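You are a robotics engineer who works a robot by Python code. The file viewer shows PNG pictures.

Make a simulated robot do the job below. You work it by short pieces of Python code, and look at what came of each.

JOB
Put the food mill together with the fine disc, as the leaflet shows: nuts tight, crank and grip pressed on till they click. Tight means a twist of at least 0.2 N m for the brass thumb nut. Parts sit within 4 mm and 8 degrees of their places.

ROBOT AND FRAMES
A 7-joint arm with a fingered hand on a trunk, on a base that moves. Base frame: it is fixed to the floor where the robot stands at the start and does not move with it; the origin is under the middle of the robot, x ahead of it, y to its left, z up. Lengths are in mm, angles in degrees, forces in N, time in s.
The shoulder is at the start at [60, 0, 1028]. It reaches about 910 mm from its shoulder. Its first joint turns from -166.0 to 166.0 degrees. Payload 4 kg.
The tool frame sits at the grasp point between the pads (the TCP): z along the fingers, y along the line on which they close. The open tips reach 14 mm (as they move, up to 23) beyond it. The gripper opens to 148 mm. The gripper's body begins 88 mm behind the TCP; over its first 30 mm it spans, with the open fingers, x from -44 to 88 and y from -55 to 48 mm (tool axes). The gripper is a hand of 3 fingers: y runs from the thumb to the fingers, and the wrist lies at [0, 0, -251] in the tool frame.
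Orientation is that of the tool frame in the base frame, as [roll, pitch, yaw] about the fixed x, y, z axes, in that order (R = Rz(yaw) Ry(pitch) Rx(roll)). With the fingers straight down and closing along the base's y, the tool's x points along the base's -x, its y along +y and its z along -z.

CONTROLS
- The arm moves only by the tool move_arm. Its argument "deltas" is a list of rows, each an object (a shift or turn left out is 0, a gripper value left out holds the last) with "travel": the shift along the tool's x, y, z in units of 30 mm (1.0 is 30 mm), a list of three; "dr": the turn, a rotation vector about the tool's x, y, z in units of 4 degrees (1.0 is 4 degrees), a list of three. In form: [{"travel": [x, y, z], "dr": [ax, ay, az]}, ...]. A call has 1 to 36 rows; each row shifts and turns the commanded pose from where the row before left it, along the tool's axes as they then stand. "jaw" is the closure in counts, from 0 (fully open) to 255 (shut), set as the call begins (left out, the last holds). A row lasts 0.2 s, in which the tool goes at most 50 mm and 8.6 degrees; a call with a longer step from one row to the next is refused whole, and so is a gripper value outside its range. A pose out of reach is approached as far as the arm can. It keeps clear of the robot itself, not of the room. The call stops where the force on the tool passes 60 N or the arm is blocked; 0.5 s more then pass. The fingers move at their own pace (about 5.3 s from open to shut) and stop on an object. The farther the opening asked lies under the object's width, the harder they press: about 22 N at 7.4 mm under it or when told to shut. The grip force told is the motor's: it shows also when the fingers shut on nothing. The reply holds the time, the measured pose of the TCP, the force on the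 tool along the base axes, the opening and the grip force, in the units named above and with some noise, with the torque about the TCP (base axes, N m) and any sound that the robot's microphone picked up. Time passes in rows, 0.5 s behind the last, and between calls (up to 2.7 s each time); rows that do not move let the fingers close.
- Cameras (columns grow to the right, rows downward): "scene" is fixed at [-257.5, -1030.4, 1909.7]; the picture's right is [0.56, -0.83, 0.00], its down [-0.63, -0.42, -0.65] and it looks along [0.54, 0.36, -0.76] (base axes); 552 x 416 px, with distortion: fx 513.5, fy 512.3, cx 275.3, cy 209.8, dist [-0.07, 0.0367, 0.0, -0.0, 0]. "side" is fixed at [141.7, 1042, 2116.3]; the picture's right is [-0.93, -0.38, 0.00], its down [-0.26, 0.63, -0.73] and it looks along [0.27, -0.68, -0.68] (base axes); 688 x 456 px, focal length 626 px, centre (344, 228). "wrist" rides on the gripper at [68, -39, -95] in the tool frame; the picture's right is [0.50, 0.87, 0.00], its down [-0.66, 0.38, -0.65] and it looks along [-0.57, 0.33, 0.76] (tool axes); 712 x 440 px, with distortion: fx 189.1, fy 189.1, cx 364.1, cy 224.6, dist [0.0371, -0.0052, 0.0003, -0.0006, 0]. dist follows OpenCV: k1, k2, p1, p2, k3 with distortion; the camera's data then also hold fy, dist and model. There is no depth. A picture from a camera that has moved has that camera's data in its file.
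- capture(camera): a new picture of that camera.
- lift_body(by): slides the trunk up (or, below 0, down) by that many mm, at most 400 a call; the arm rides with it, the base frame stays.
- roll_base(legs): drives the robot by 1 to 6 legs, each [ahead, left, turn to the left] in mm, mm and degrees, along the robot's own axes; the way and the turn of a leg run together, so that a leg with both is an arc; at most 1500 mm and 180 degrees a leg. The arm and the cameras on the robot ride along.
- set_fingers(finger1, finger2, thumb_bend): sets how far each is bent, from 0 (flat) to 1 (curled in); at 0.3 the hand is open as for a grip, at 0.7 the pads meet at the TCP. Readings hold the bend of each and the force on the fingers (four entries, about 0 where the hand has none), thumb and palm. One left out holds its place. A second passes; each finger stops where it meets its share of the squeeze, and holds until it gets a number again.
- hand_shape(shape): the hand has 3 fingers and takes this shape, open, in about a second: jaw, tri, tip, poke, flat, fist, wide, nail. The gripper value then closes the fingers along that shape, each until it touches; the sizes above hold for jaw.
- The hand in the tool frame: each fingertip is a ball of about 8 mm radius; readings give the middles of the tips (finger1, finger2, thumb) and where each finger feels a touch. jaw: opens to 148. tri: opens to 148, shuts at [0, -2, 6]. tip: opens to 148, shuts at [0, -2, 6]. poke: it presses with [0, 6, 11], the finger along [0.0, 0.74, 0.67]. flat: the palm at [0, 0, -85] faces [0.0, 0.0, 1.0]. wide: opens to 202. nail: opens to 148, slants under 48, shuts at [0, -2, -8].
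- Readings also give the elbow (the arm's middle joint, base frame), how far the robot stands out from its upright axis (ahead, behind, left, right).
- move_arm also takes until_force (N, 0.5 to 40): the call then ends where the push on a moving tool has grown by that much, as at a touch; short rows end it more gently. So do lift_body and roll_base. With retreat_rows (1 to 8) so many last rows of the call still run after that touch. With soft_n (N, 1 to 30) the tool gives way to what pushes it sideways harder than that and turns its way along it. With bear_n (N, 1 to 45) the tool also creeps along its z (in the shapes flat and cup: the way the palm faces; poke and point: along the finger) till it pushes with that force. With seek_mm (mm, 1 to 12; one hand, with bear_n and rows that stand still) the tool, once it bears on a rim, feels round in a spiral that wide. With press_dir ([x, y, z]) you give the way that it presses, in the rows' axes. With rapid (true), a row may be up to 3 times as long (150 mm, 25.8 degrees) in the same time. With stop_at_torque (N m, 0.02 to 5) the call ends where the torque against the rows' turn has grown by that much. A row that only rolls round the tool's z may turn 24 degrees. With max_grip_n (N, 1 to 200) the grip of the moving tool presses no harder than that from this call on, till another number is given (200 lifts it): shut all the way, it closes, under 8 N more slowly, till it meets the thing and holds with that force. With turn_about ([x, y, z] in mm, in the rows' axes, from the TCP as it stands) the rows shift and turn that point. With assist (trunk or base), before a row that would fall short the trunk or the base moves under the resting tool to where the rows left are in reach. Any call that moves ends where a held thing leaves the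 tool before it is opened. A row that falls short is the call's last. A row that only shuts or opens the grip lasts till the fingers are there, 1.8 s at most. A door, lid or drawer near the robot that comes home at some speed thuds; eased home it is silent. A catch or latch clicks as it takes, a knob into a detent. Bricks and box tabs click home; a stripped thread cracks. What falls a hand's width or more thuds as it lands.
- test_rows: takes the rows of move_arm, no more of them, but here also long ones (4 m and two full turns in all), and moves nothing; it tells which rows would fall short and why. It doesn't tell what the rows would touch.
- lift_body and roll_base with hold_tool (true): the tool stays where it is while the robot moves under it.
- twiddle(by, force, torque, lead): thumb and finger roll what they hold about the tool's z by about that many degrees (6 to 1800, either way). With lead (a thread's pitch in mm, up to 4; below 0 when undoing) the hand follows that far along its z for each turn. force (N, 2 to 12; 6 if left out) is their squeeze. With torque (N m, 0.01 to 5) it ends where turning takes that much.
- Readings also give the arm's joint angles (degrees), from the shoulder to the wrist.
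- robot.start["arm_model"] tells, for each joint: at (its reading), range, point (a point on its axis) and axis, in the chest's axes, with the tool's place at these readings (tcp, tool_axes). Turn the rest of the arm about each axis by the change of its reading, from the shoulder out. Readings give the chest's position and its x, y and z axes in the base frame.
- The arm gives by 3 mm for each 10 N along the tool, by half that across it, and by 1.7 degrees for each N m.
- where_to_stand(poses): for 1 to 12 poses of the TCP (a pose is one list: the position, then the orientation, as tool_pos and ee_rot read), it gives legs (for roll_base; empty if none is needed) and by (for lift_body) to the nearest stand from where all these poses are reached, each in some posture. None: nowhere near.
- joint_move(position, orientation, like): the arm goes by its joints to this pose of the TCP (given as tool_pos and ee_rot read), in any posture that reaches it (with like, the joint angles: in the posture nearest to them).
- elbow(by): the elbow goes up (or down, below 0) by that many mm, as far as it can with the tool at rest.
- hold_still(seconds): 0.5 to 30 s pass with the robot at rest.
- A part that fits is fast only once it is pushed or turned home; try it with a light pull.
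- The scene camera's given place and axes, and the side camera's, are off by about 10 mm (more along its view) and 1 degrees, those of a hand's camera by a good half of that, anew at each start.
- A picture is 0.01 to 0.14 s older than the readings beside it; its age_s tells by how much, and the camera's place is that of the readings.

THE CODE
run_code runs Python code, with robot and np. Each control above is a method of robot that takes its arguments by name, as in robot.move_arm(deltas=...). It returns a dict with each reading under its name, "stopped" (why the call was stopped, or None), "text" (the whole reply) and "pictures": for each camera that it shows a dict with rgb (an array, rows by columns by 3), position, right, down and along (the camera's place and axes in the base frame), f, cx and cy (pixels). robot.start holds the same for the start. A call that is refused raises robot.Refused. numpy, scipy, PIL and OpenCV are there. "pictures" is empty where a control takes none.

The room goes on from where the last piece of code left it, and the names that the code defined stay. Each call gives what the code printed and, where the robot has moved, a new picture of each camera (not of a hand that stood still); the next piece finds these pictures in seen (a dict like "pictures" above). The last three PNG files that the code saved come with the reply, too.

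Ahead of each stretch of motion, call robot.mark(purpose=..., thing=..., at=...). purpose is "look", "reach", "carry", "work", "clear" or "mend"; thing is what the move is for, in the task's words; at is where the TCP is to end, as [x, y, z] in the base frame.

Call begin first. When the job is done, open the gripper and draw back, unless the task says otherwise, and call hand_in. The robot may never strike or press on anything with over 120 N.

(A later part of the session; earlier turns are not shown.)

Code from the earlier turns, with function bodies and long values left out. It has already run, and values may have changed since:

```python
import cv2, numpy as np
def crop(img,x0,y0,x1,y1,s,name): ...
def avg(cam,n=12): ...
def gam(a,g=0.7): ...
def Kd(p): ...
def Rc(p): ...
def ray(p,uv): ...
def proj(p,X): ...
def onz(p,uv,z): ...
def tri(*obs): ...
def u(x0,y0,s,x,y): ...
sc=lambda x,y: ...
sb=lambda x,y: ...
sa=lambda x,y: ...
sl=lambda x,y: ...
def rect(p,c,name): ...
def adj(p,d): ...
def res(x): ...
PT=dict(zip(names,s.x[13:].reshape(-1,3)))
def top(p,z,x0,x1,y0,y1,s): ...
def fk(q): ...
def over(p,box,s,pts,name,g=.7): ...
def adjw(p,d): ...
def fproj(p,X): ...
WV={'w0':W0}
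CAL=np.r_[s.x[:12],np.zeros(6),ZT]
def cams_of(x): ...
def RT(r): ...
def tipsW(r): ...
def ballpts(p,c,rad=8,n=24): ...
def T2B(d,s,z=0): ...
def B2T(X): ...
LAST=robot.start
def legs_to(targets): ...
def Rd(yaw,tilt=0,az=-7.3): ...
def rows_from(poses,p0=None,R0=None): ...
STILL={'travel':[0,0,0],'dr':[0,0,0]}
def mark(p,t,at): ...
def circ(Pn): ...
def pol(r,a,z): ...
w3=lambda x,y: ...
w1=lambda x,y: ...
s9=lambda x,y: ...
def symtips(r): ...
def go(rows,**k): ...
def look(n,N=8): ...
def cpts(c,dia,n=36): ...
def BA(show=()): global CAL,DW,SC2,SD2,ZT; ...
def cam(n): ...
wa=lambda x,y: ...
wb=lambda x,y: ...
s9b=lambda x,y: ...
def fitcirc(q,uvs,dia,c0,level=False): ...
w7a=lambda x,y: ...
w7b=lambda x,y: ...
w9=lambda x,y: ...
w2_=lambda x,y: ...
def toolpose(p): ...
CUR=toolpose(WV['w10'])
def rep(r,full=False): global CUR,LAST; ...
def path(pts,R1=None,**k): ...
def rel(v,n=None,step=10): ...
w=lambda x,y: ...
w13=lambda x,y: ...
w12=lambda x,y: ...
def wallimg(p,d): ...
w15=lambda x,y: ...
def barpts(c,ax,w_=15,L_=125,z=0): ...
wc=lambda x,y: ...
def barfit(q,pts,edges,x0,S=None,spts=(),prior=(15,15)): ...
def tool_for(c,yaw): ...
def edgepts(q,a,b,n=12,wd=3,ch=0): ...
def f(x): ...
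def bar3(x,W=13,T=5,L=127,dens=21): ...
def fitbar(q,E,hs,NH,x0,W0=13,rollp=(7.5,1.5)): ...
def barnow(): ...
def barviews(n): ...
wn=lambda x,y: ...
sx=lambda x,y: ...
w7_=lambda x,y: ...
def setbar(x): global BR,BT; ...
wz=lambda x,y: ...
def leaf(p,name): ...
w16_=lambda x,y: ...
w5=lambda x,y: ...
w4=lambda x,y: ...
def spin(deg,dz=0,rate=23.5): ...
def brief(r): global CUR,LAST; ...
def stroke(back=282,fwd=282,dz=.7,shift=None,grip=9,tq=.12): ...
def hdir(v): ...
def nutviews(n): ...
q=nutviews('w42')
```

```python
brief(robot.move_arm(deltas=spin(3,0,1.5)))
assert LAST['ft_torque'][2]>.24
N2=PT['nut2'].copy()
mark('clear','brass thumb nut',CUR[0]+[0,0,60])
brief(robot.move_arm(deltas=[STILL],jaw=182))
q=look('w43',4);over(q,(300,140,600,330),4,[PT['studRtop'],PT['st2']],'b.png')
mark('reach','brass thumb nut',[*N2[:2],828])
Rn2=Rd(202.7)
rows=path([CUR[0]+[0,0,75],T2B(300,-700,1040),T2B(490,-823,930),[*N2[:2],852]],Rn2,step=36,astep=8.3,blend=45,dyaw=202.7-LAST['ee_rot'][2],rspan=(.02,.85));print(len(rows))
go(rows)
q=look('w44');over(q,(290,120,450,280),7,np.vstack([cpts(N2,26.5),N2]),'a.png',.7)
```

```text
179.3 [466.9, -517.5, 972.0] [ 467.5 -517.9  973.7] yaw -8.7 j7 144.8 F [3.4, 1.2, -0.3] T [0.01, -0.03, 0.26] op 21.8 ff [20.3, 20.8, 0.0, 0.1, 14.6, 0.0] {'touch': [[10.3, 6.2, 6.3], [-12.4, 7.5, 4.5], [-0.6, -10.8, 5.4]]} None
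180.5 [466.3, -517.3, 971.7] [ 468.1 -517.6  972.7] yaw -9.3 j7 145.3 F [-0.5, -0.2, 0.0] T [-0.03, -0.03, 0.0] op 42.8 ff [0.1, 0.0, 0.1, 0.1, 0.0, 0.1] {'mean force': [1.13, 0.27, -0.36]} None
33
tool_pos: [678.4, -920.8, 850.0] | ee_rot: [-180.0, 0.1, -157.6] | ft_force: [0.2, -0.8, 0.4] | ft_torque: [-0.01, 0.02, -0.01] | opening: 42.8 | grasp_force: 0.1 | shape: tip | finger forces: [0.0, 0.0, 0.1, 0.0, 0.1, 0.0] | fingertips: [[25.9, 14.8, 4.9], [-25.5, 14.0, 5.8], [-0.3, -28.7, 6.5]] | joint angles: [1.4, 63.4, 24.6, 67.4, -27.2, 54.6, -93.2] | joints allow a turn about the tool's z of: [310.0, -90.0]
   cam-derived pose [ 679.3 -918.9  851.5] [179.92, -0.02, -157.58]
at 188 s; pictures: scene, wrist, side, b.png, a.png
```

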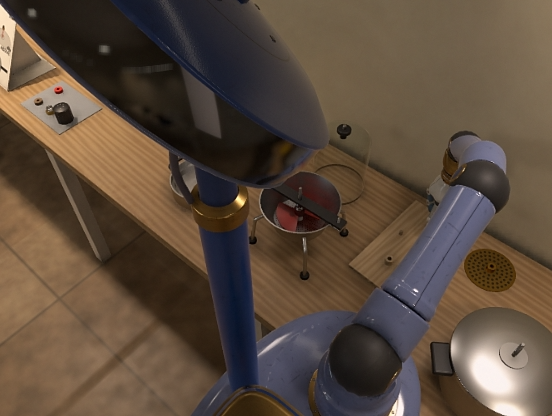

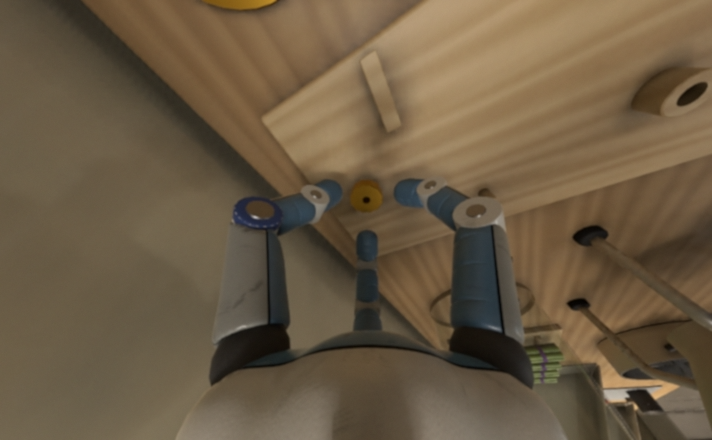

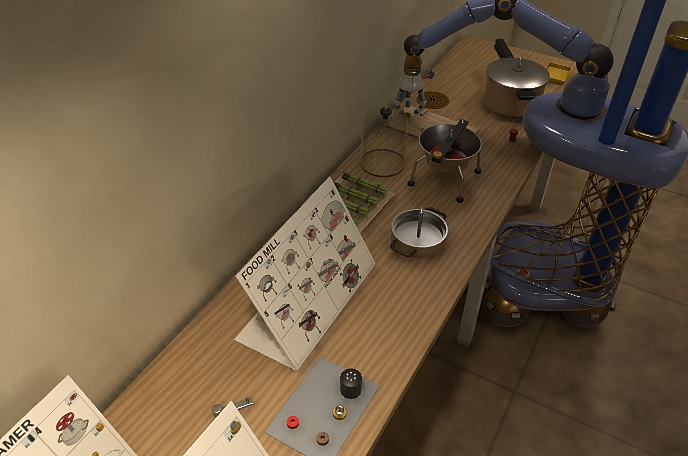

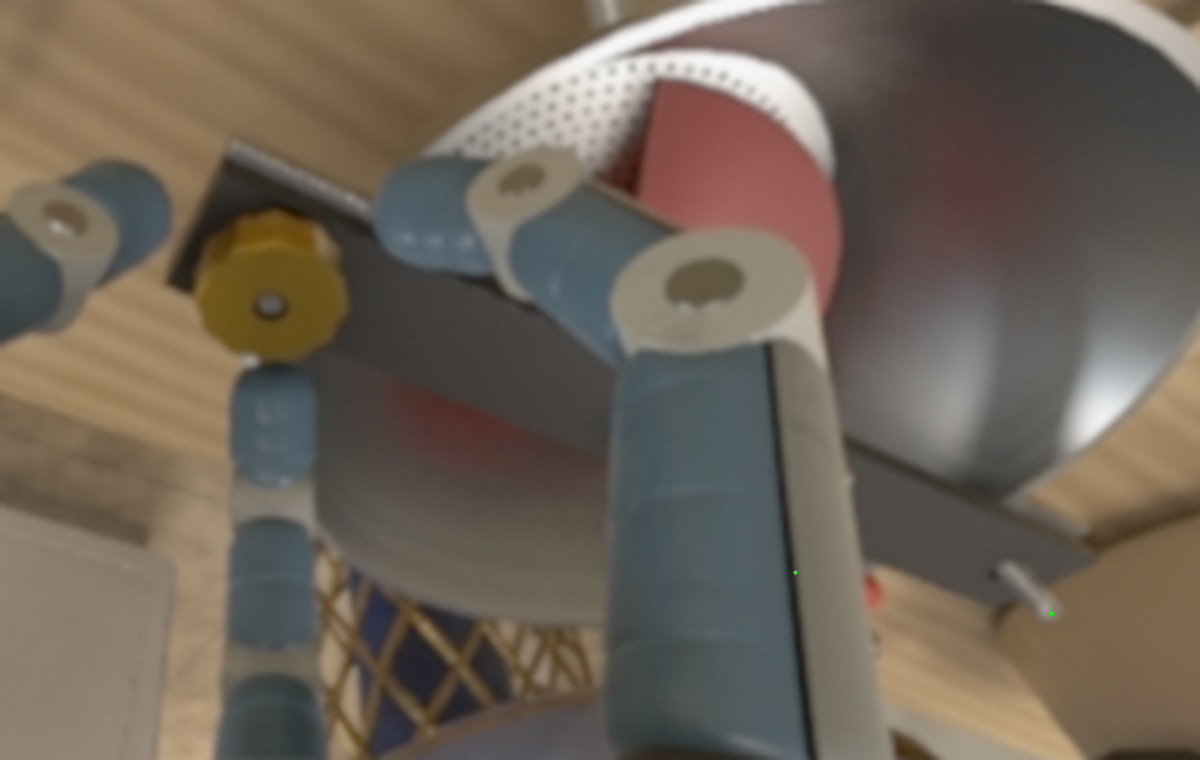

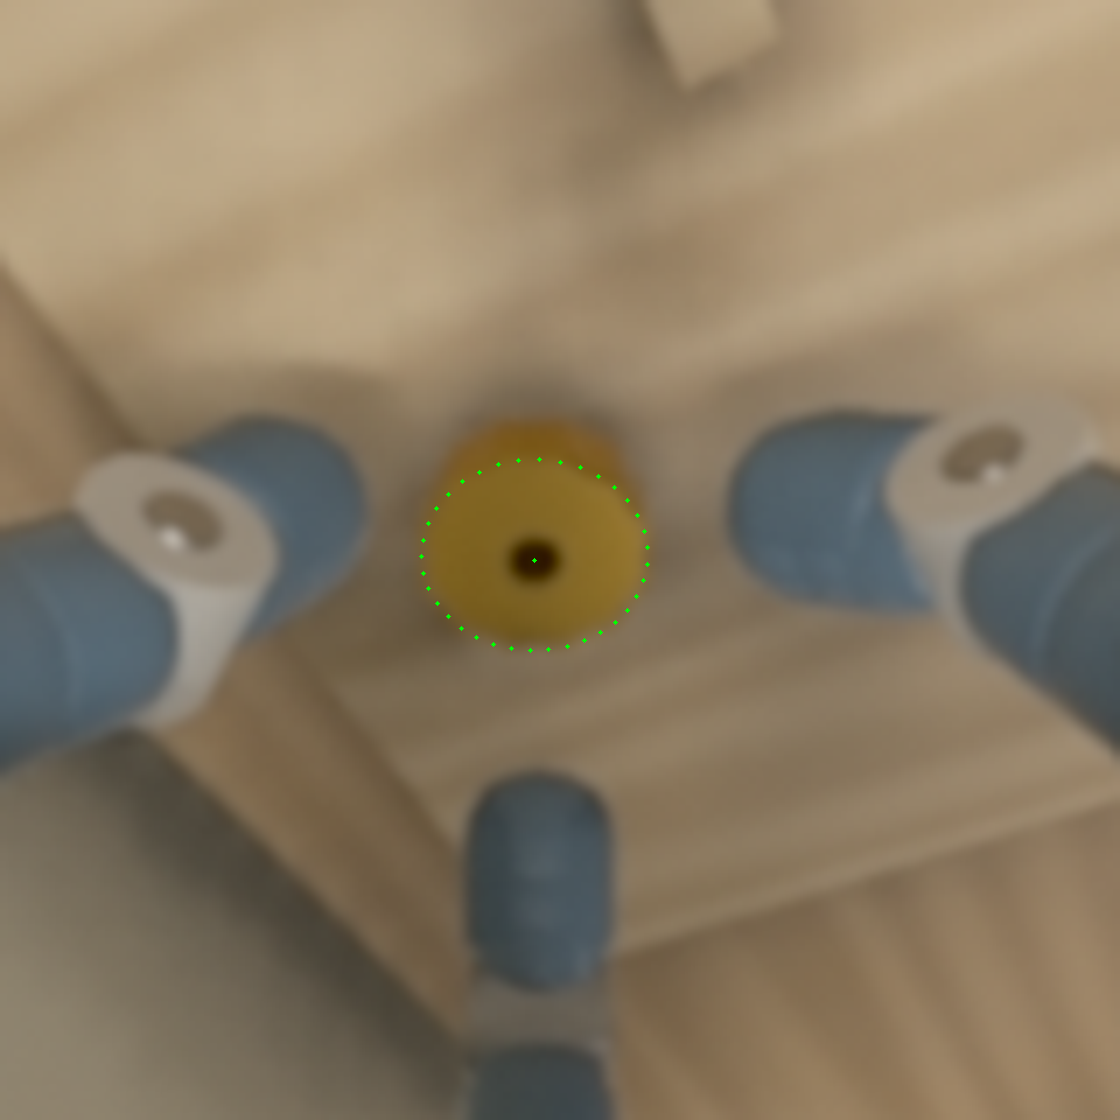

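```python
n=onz(q,wz(534,561),N2[2]);print(n)
go(path([[*n[:2],832]],Rn2,step=8)+rel([0,0,-3.5],2),until_force=1.5,jaw=192)
mark('work','brass thumb nut',CUR[0])
brief(robot.move_arm(deltas=[STILL],jaw=255,max_grip_n=10));print(LAST['fingertips'])
q=look('w45',4);over(q,(290,120,450,280),7,np.vstack([cpts(CUR[0]-[0,0,2.8],26),CUR[0]-[0,0,2.8]]),'a.png',.7)
S=adj(avg('scene',8),CAL[:6]);over(S,(250,150,360,250),10,[PT['studRtop'],PT['st2']],'b.png')
```

```text
[ 682.1 -917.4  825.7]
tool_pos: [681.9, -918.2, 828.0] | ee_rot: [-180.0, 0.1, -157.7] | ft_force: [0.7, 0.2, 0.5] | ft_torque: [0.01, 0.0, 0.03] | opening: 37.2 | grasp_force: 0.0 | shape: tip | finger forces: [0.0, 0.0, 0.1, 0.0, 0.1, 0.1] | fingertips: [[22.6, 12.5, 4.7], [-22.4, 12.9, 5.9], [0.1, -26.2, 6.0]] | joint angles: [0.5, 66.5, 24.0, 65.3, -27.7, 53.4, -93.1] | joints allow a turn about the tool's z of: [310.0, -90.0]
   cam-derived pose [ 682.4 -916.   828.4] [-179.95, 0.14, -157.68]
190.7 [681.9, -918.2, 828.0] [ 682.4 -916.   828.5] yaw -157.7 j7 -93.1 F [0.1, 0.8, 0.7] T [0.01, 0.01, 0.01] op 22.2 ff [5.9, 6.4, 0.0, 0.0, 6.1, 0.0] {'mean force': [0.08, -0.2, 0.28], 'touch': [[13.6, 6.7, 5.1], [-10.0, 7.3, 6.0], [0.5, -11.7, 6.5]]} None
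[[17.4, 10.1, 4.7], [-14.5, 9.0, 6.6], [0.3, -17.2, 6.4]]
at 191 s; pictures: scene, wrist, side, a.png, b.png
```

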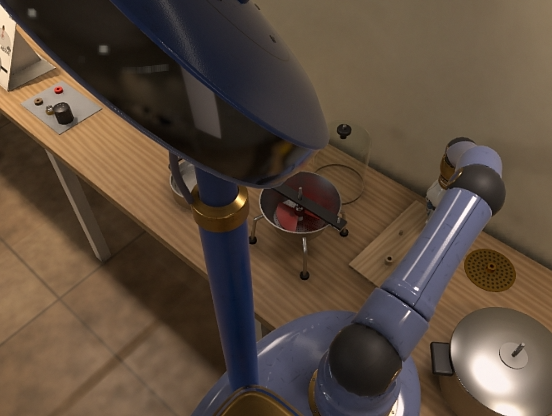

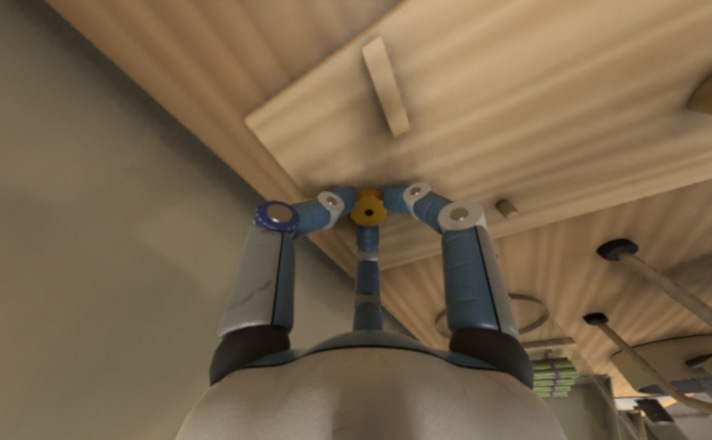

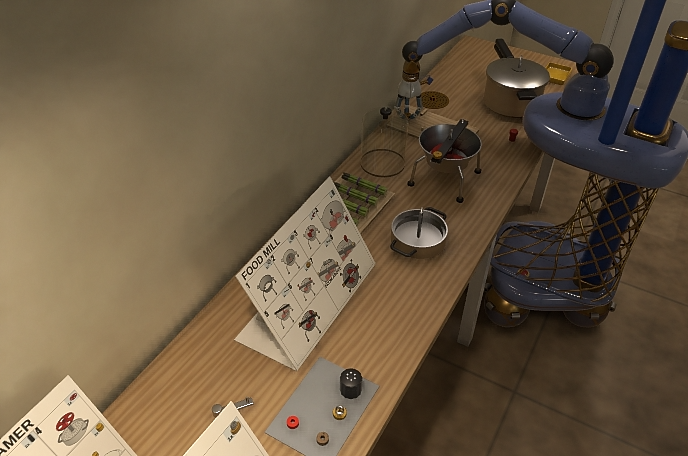

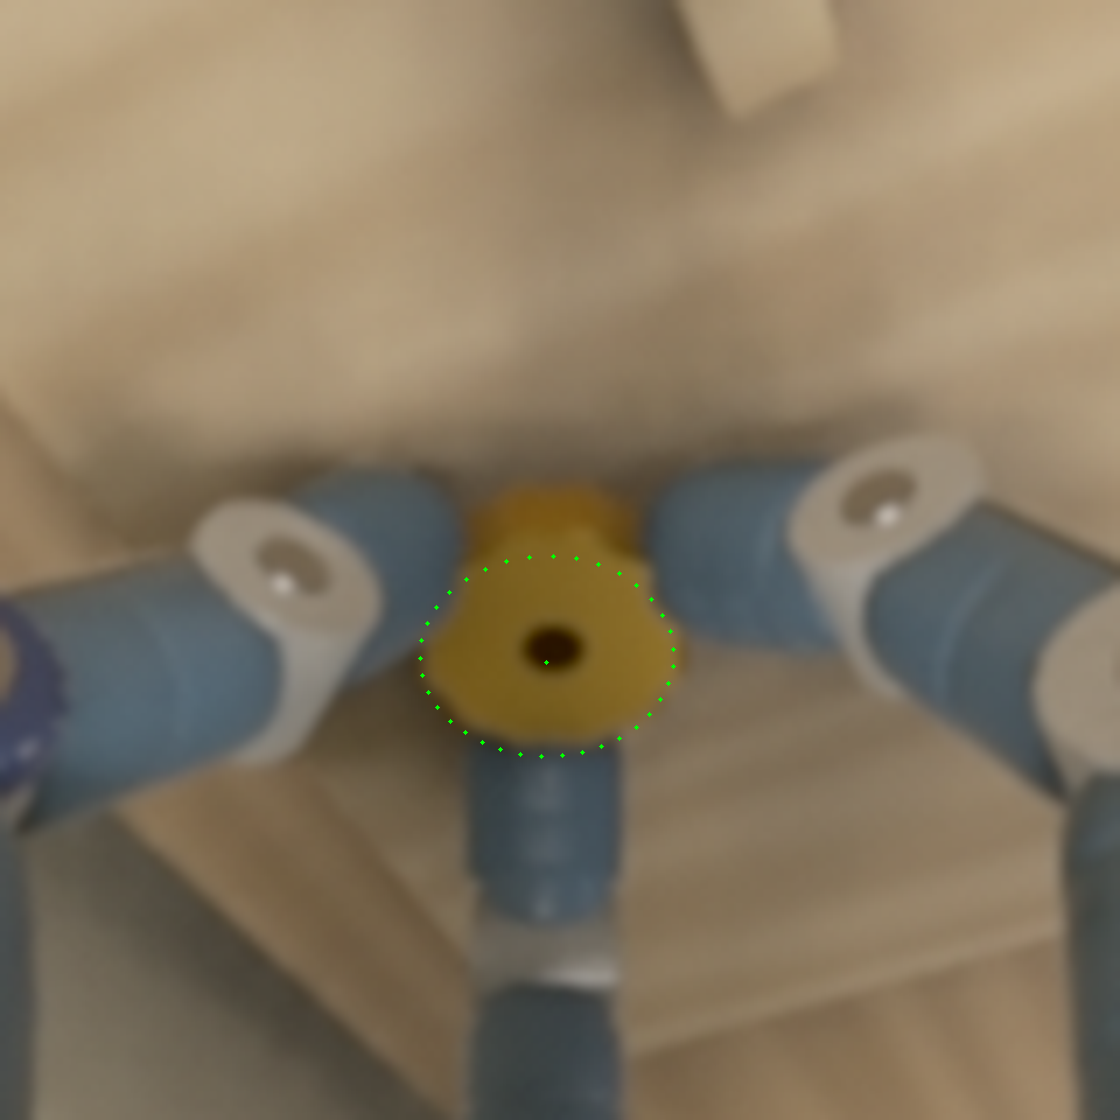

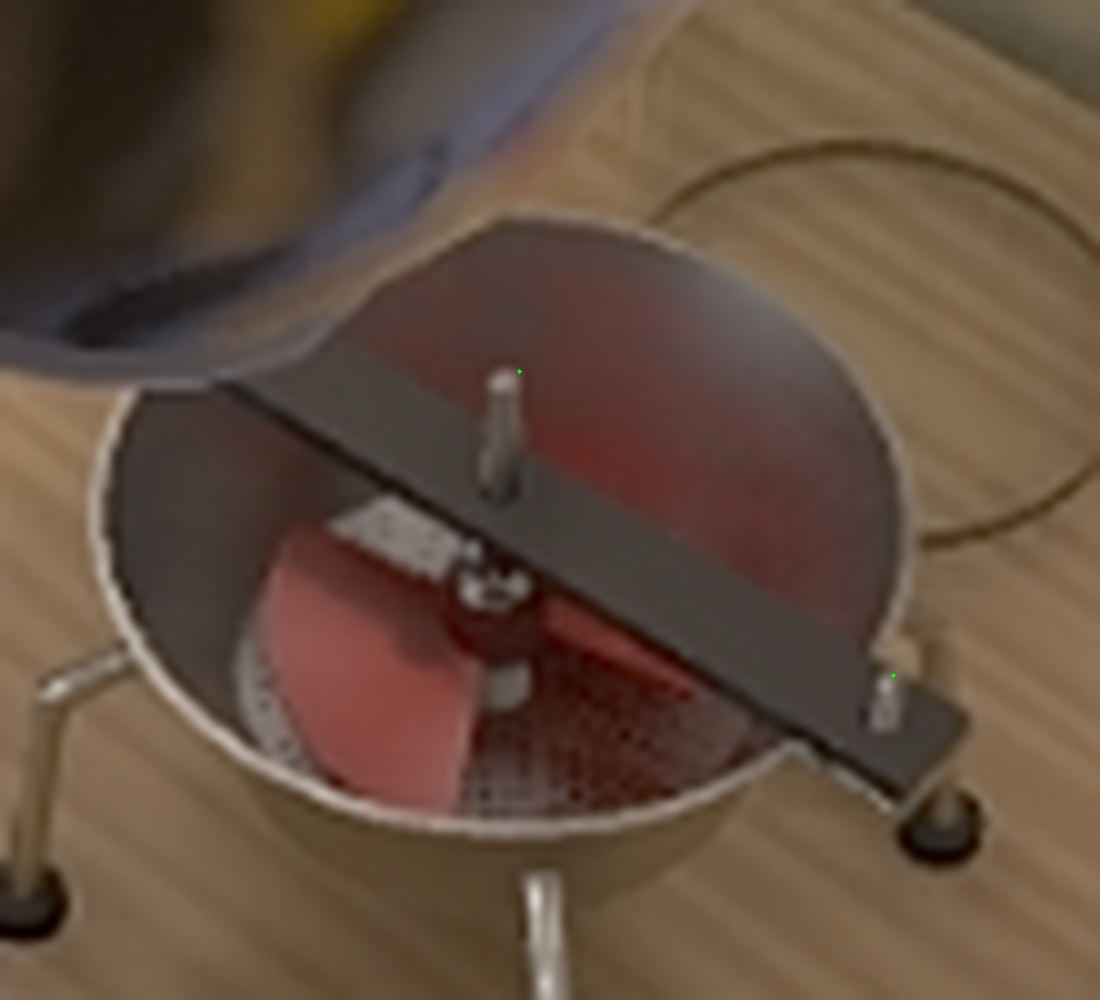

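```python
SR=np.array([443.5,-739.7,970.1]);mark('carry','brass thumb nut',SR+[0,0,7]);c0=CUR[0].copy()
go(rel([0,0,16],2)+path([c0+[0,0,70],T2B(330,-730,1030),[*SR[:2],1045],[*SR[:2],1013]],Rd(262),p0=c0+[0,0,16],step=36,blend=40,rspan=(.25,.92)))
q=look('w46');over(q,(345,165,395,235),16,[SR,CUR[0]-[0,0,2.8]],'a.png',.6)
S=adj(avg('scene',8),CAL[:6]);over(S,(305,170,375,240),14,[SR,CUR[0]-[0,0,2.8]],'b.png')
```

```text
tool_pos: [441.3, -741.6, 1014.0] | ee_rot: [179.9, -0.1, -97.8] | ft_force: [0.0, -0.2, -0.6] | ft_torque: [0.01, 0.0, 0.01] | opening: 22.0 | grasp_force: 7.7 | shape: tip | finger forces: [6.5, 5.8, 0.0, 0.0, 6.6, 0.0] | fingertips: [[17.4, 10.1, 4.7], [-14.5, 9.0, 6.6], [0.3, -17.2, 6.4]] | touch: [[12.7, 6.4, 4.2], [-10.4, 7.8, 5.7], [1.2, -12.1, 7.3]] | joint angles: [0.5, 26.8, 49.7, 111.6, -25.4, 53.2, -118.0] | joints allow a turn about the tool's z of: [320.0, -80.0]
   cam-derived pose [ 440.4 -739.7 1013.4] [179.93, 0.03, -97.62]
at 194 s; pictures: scene, wrist, side, a.png, b.png
```

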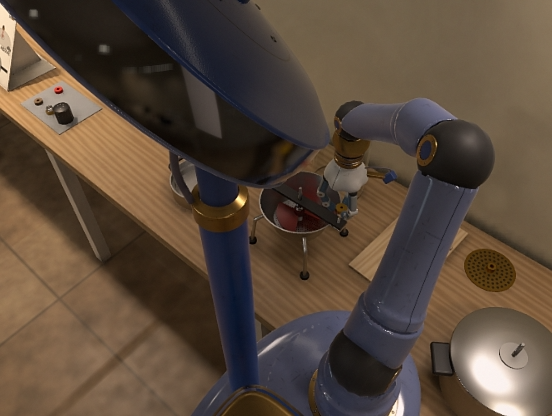

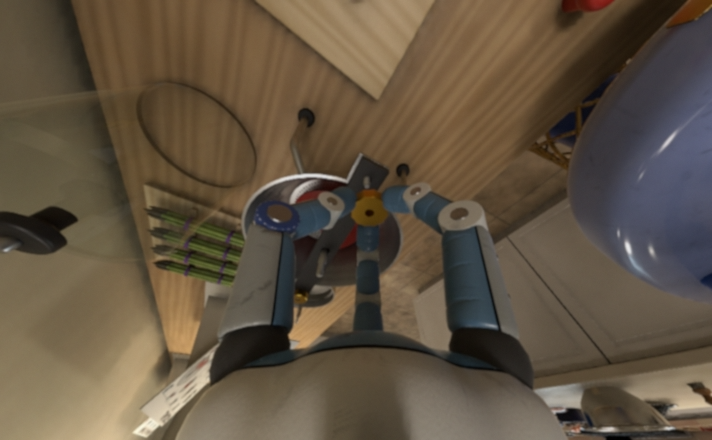

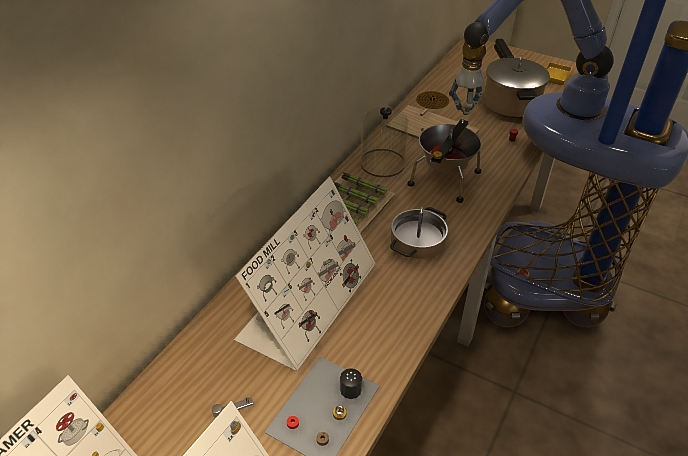

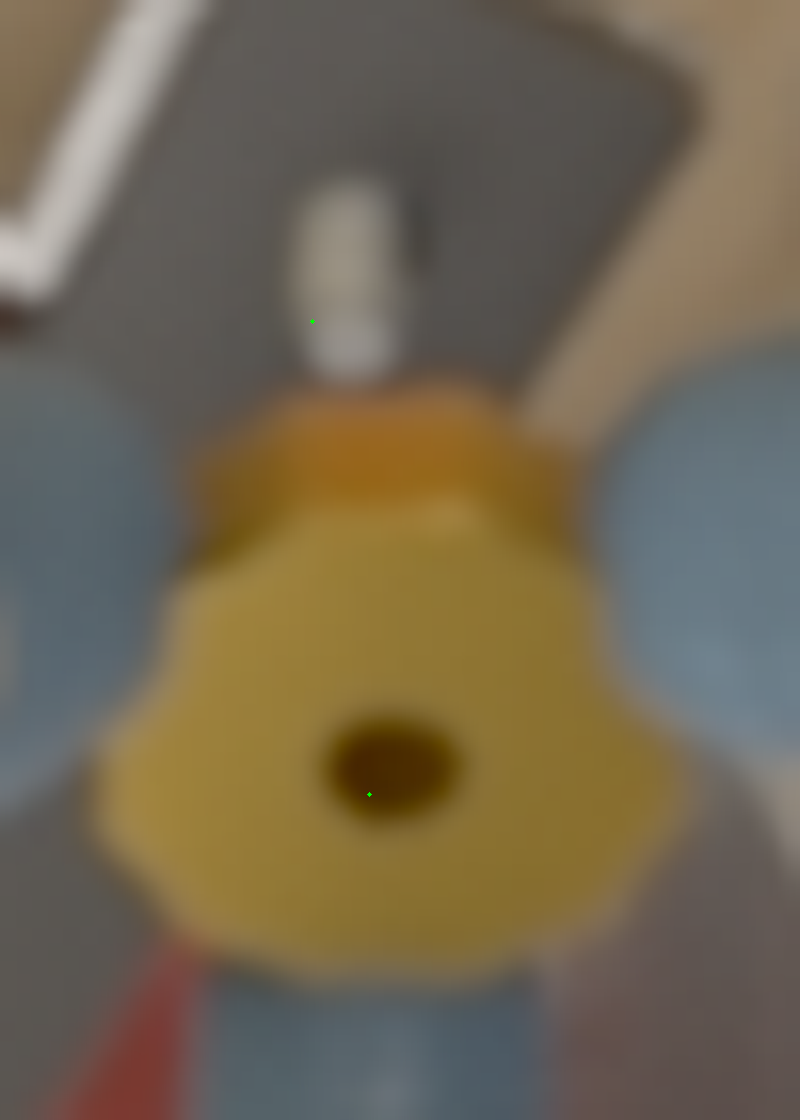

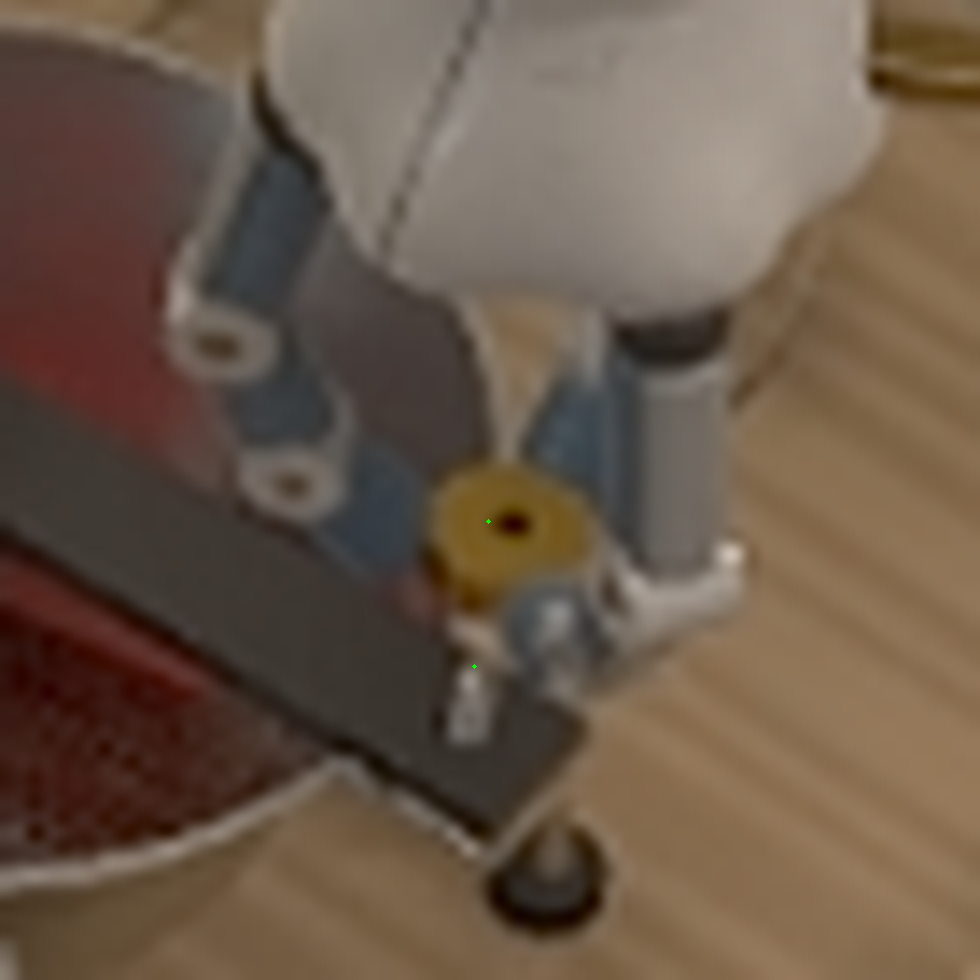

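```python
s14=lambda x,y:u(305,170,14,x,y);tz=CUR[0][2]
nut=onz(q,w16_(392,770),tz-2.8);stud=onz(q,w16_(352,350),970.1);d1=stud-nut
d2=onz(S,s14(473,674),970.1)-onz(S,s14(513,524),tz-2.8)
d3=tri((q,w16_(352,350)),(S,s14(473,674)))[0]-tri((q,w16_(392,770)),(S,s14(513,524)))[0];print(nut,stud,d1,d2,d3)
NOFF=CUR[1].T@(nut-CUR[0]);print(NOFF)
d=(2*d1+d3)/3;assert np.hypot(*(d1-d3)[:2])<2
go(rel([d[0],d[1],-18],4)+rel([0,0,-15],6)+rel([0,0,-7],6),until_force=2.5)
q=nutviews('w47')
S=adj(avg('scene',8),CAL[:6]);over(S,(305,170,375,240),14,[stud],'b.png')
```

```text
[ 440.  -741.3 1010.6] [ 440.8 -738.9  970.1] [  0.8   2.5 -40.5] [ -0.1   3.  -40.5] [  0.4   3.3 -41.2]
[1.7 0.2 2.8]
tool_pos: [443.1, -740.3, 977.9] | ee_rot: [179.9, 0.0, -97.9] | ft_force: [-0.6, -0.4, 2.1] | ft_torque: [-0.02, -0.04, -0.01] | opening: 21.3 | grasp_force: 8.7 | shape: tip | finger forces: [7.4, 6.8, 0.0, 0.1, 6.8, 0.1] | fingertips: [[17.4, 10.1, 4.7], [-14.5, 9.0, 6.6], [0.3, -17.2, 6.4]] | touch: [[12.6, 7.0, 4.9], [-8.6, 7.6, 5.4], [0.2, -11.8, 5.3]] | joint angles: [-2.6, 30.7, 46.5, 113.1, -29.5, 48.6, -114.6] | joints allow a turn about the tool's z of: [360.0, -80.0] | stopped in row 15: the force on the tool changed by as much as was asked; the commanded pose now lies on the row's line, as far along as the tool got
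   cam-derived pose [ 443.5 -738.9  976.7] [179.86, 0.01, -97.81]
at 198 s; pictures: scene, wrist, side, a.png, c.png, b.png
```

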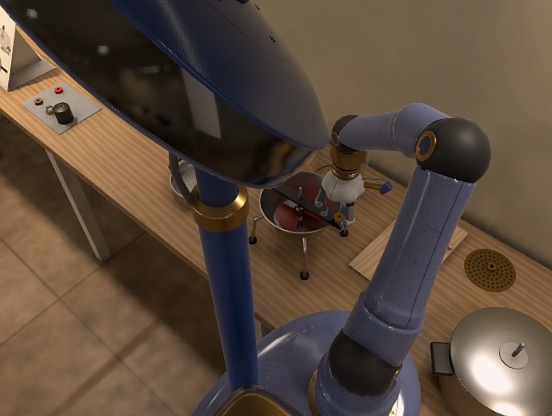

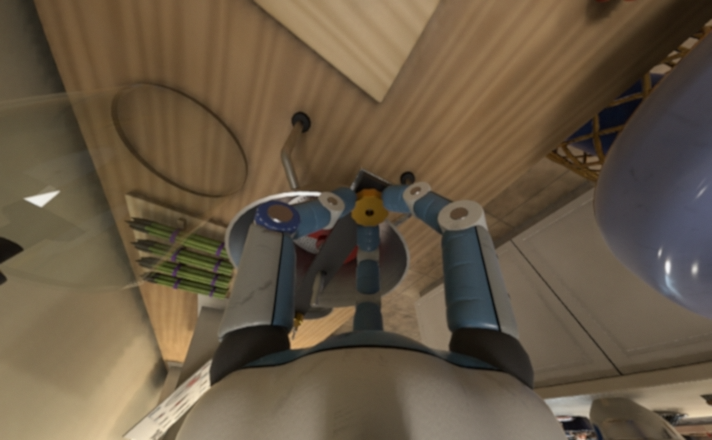

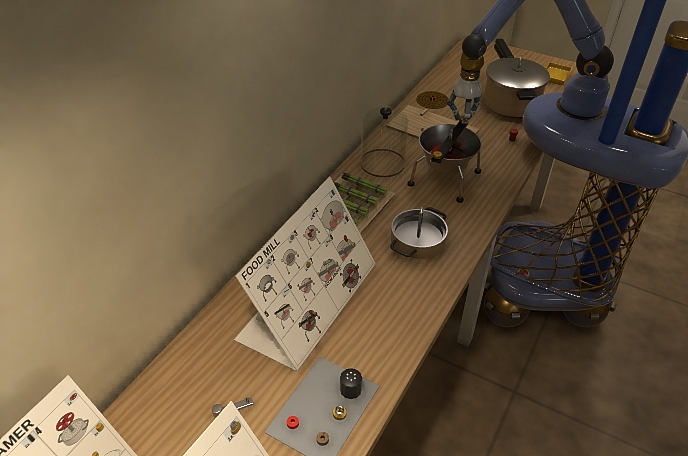

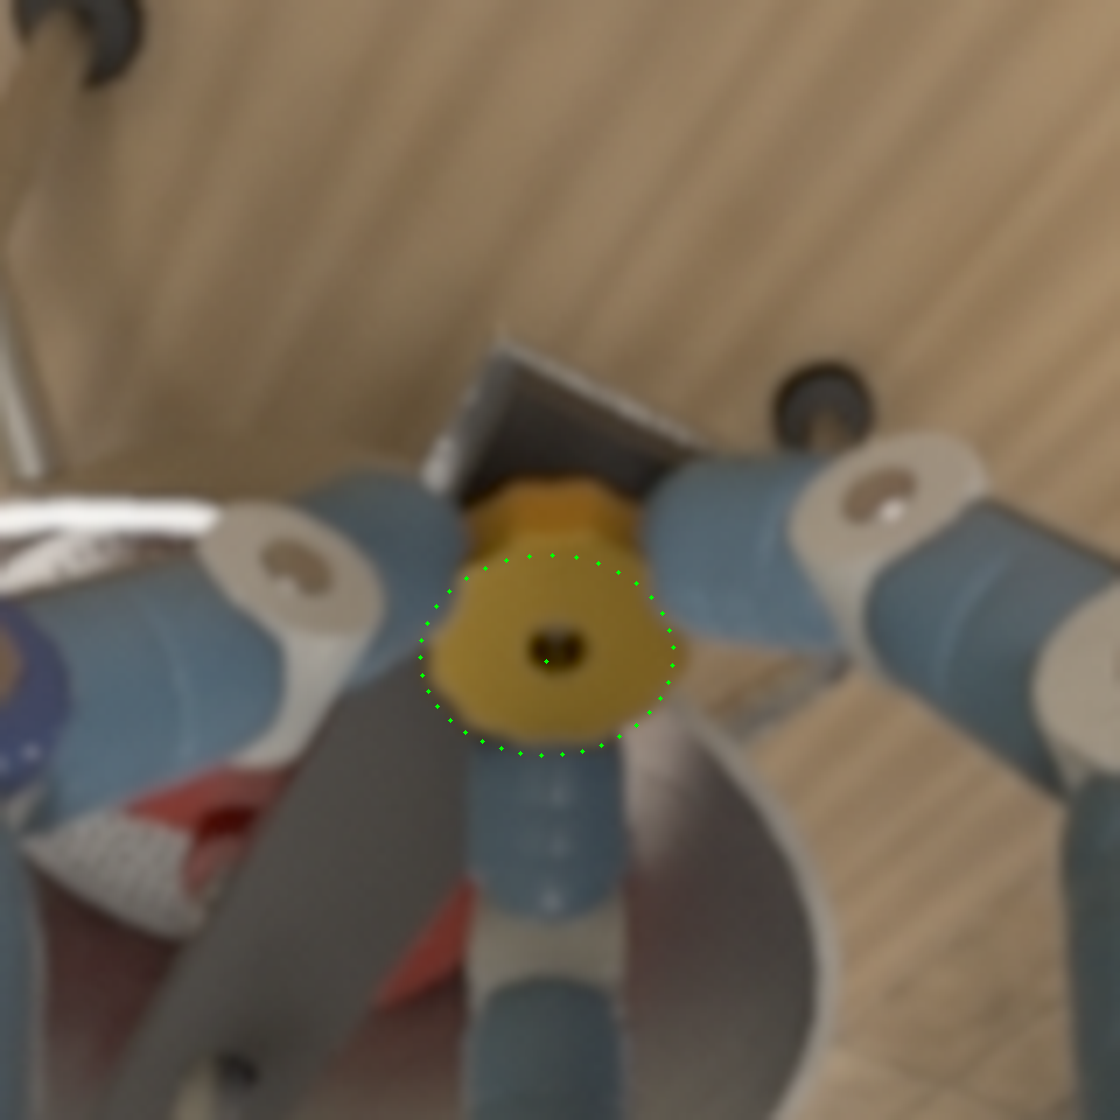

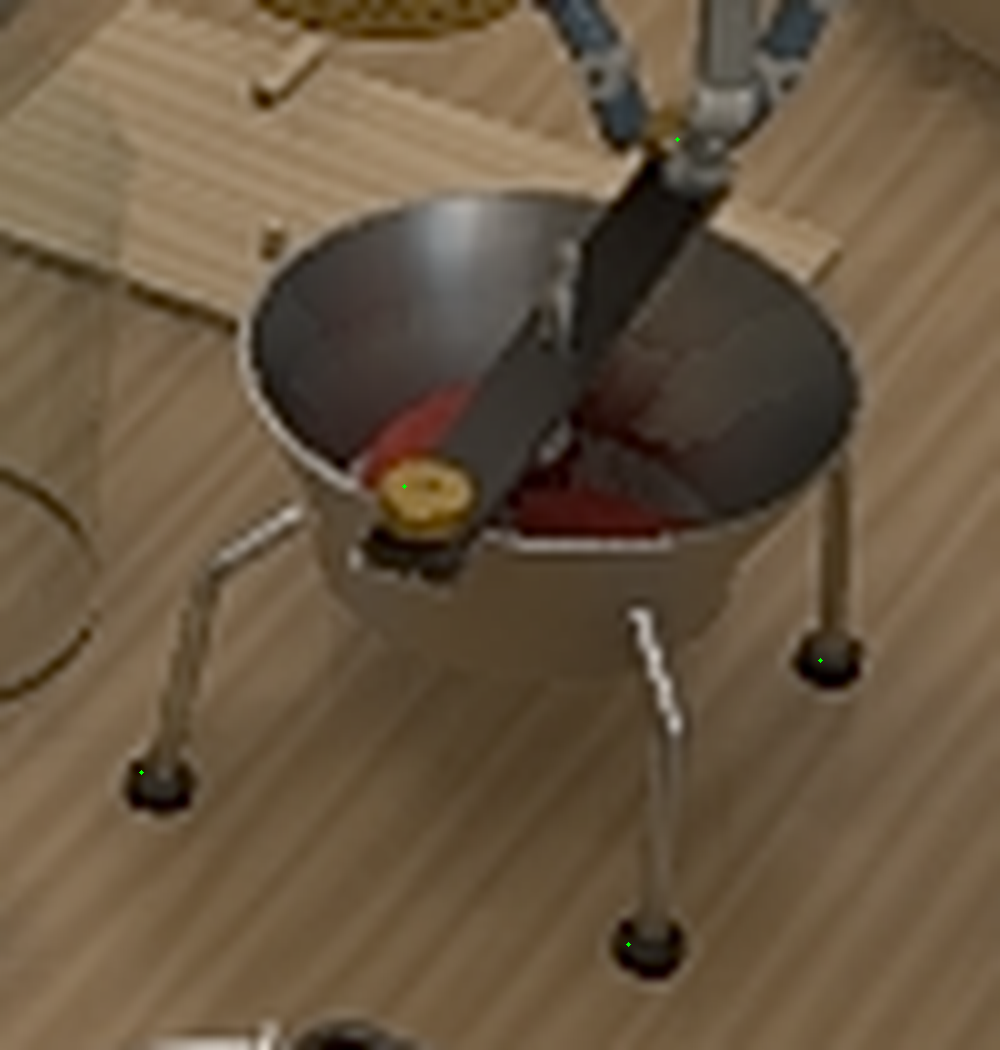

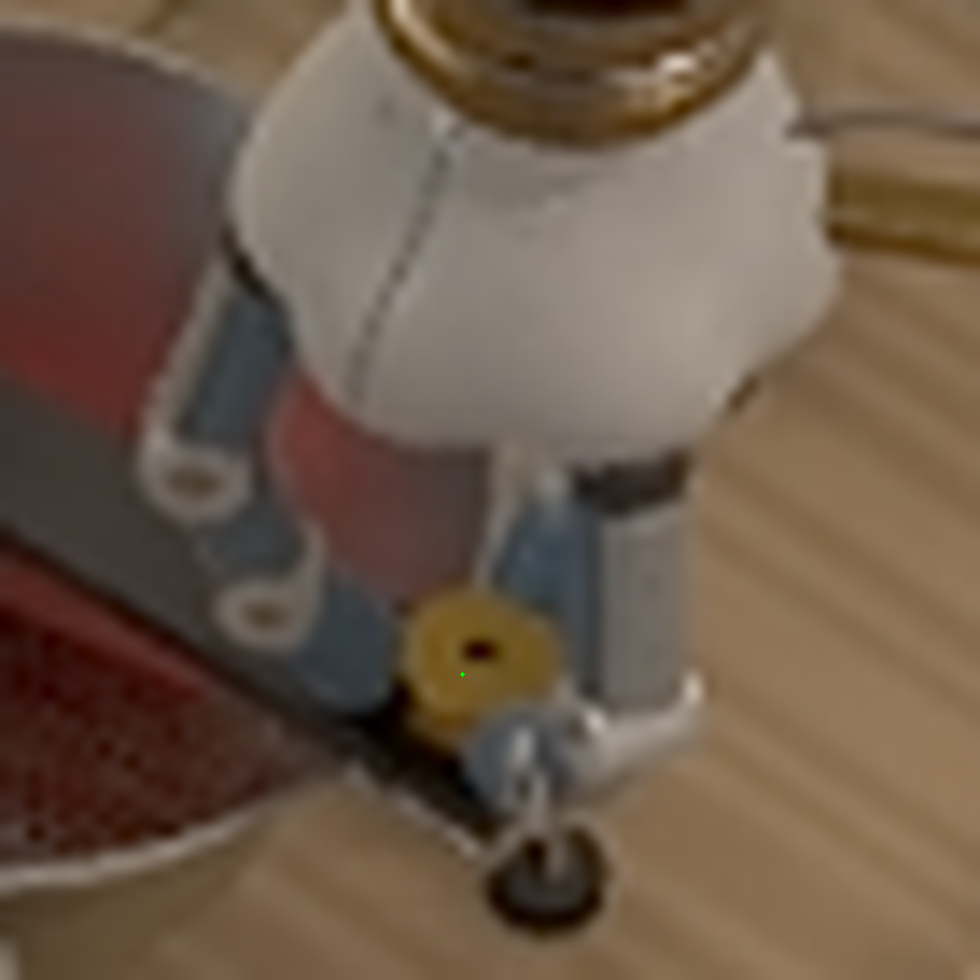

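```python
mark('work','brass thumb nut',[443,-740,974])
def turn(deg,dz,rate,about,tq):
    try: return brief(robot.move_arm(deltas=spin(deg,dz,rate),turn_about=[float(about[0]),float(about[1]),0],stop_at_torque=tq))
    except robot.Refused as e:
        print('refused',e);return brief(robot.move_arm(deltas=spin(deg,dz,8.4),turn_about=[float(about[0]),float(about[1]),0],stop_at_torque=tq))
turn(285,.6,15,[1.6,.3],.15)
def nutpx(q):
    g=np.asarray(q['rgb'],float)[195:238,342:396];m=((g[...,2]<.42*g[...,0])&(g[...,1]>.66*g[...,0])&(g[...,0]>45)).astype(np.uint8)
    from scipy.ndimage import binary_fill_holes,label,center_of_mass
    h=binary_fill_holes(m)&(m==0);l,n=label(h)
    if n==0:return None
    k=1+np.argmax([(l==i+1).sum() for i in range(n)]);c=center_of_mass(l==k);return (c[1]+342,c[0]+195),(l==k).sum()
for k in('w33','w34','w37','w38','w40','w41','w47'):
    r_=nutpx(WV[k]);print(k,r_ and ((np.array(r_[0])+.5-[290,120])*7,r_[1]))
brief(robot.move_arm(deltas=[STILL],jaw=192))
brief(robot.move_arm(deltas=spin(-300)))
q=nutviews('w48');r_=nutpx(q);print(r_ and ((np.array(r_[0])+.5-[290,120])*7,r_[1]))
```

```text
202.1 [440.6, -740.8, 977.5] [ 440.5 -739.6  975.7] yaw -22.7 j7 136.6 F [-0.6, -0.8, -2.0] T [0.03, 0.0, 0.05] op 21.0 ff [8.9, 7.5, 0.0, 0.1, 7.9, 0.0] {'touch': [[12.9, 6.8, 4.7], [-9.1, 7.7, 6.8], [0.5, -11.5, 5.9]]} None
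w33 (array([551.1, 669.6]), np.int64(39))
w34 (array([549.2, 674.3]), np.int64(46))
w37 (array([541.5, 675.3]), np.int64(43))
w38 (array([554. , 661.7]), np.int64(44))
w40 (array([545.4, 672.2]), np.int64(38))
w41 (array([536.6, 684. ]), np.int64(43))
w47 (array([558.2, 652.6]), np.int64(33))
203.4 [441.0, -741.0, 977.5] [ 440.8 -739.9  975.7] yaw -22.7 j7 136.6 F [-0.3, -0.5, 0.0] T [0.0, -0.02, -0.02] op 36.8 ff [0.1, 0.0, 0.0, 0.0, 0.1, 0.0] {'mean force': [-0.64, 0.17, -0.01]} None
206.4 [441.0, -740.5, 977.9] [ 440.6 -738.7  975.7] yaw -82.3 j7 -127.7 F [0.2, 0.2, 0.6] T [-0.04, -0.02, 0.0] op 36.8 ff [0.1, 0.0, 0.1, 0.0, 0.0, 0.0] {} None
(array([543.3, 650.5]), np.int64(33))
at 206 s; pictures: scene, wrist, side, a.png, c.png
```

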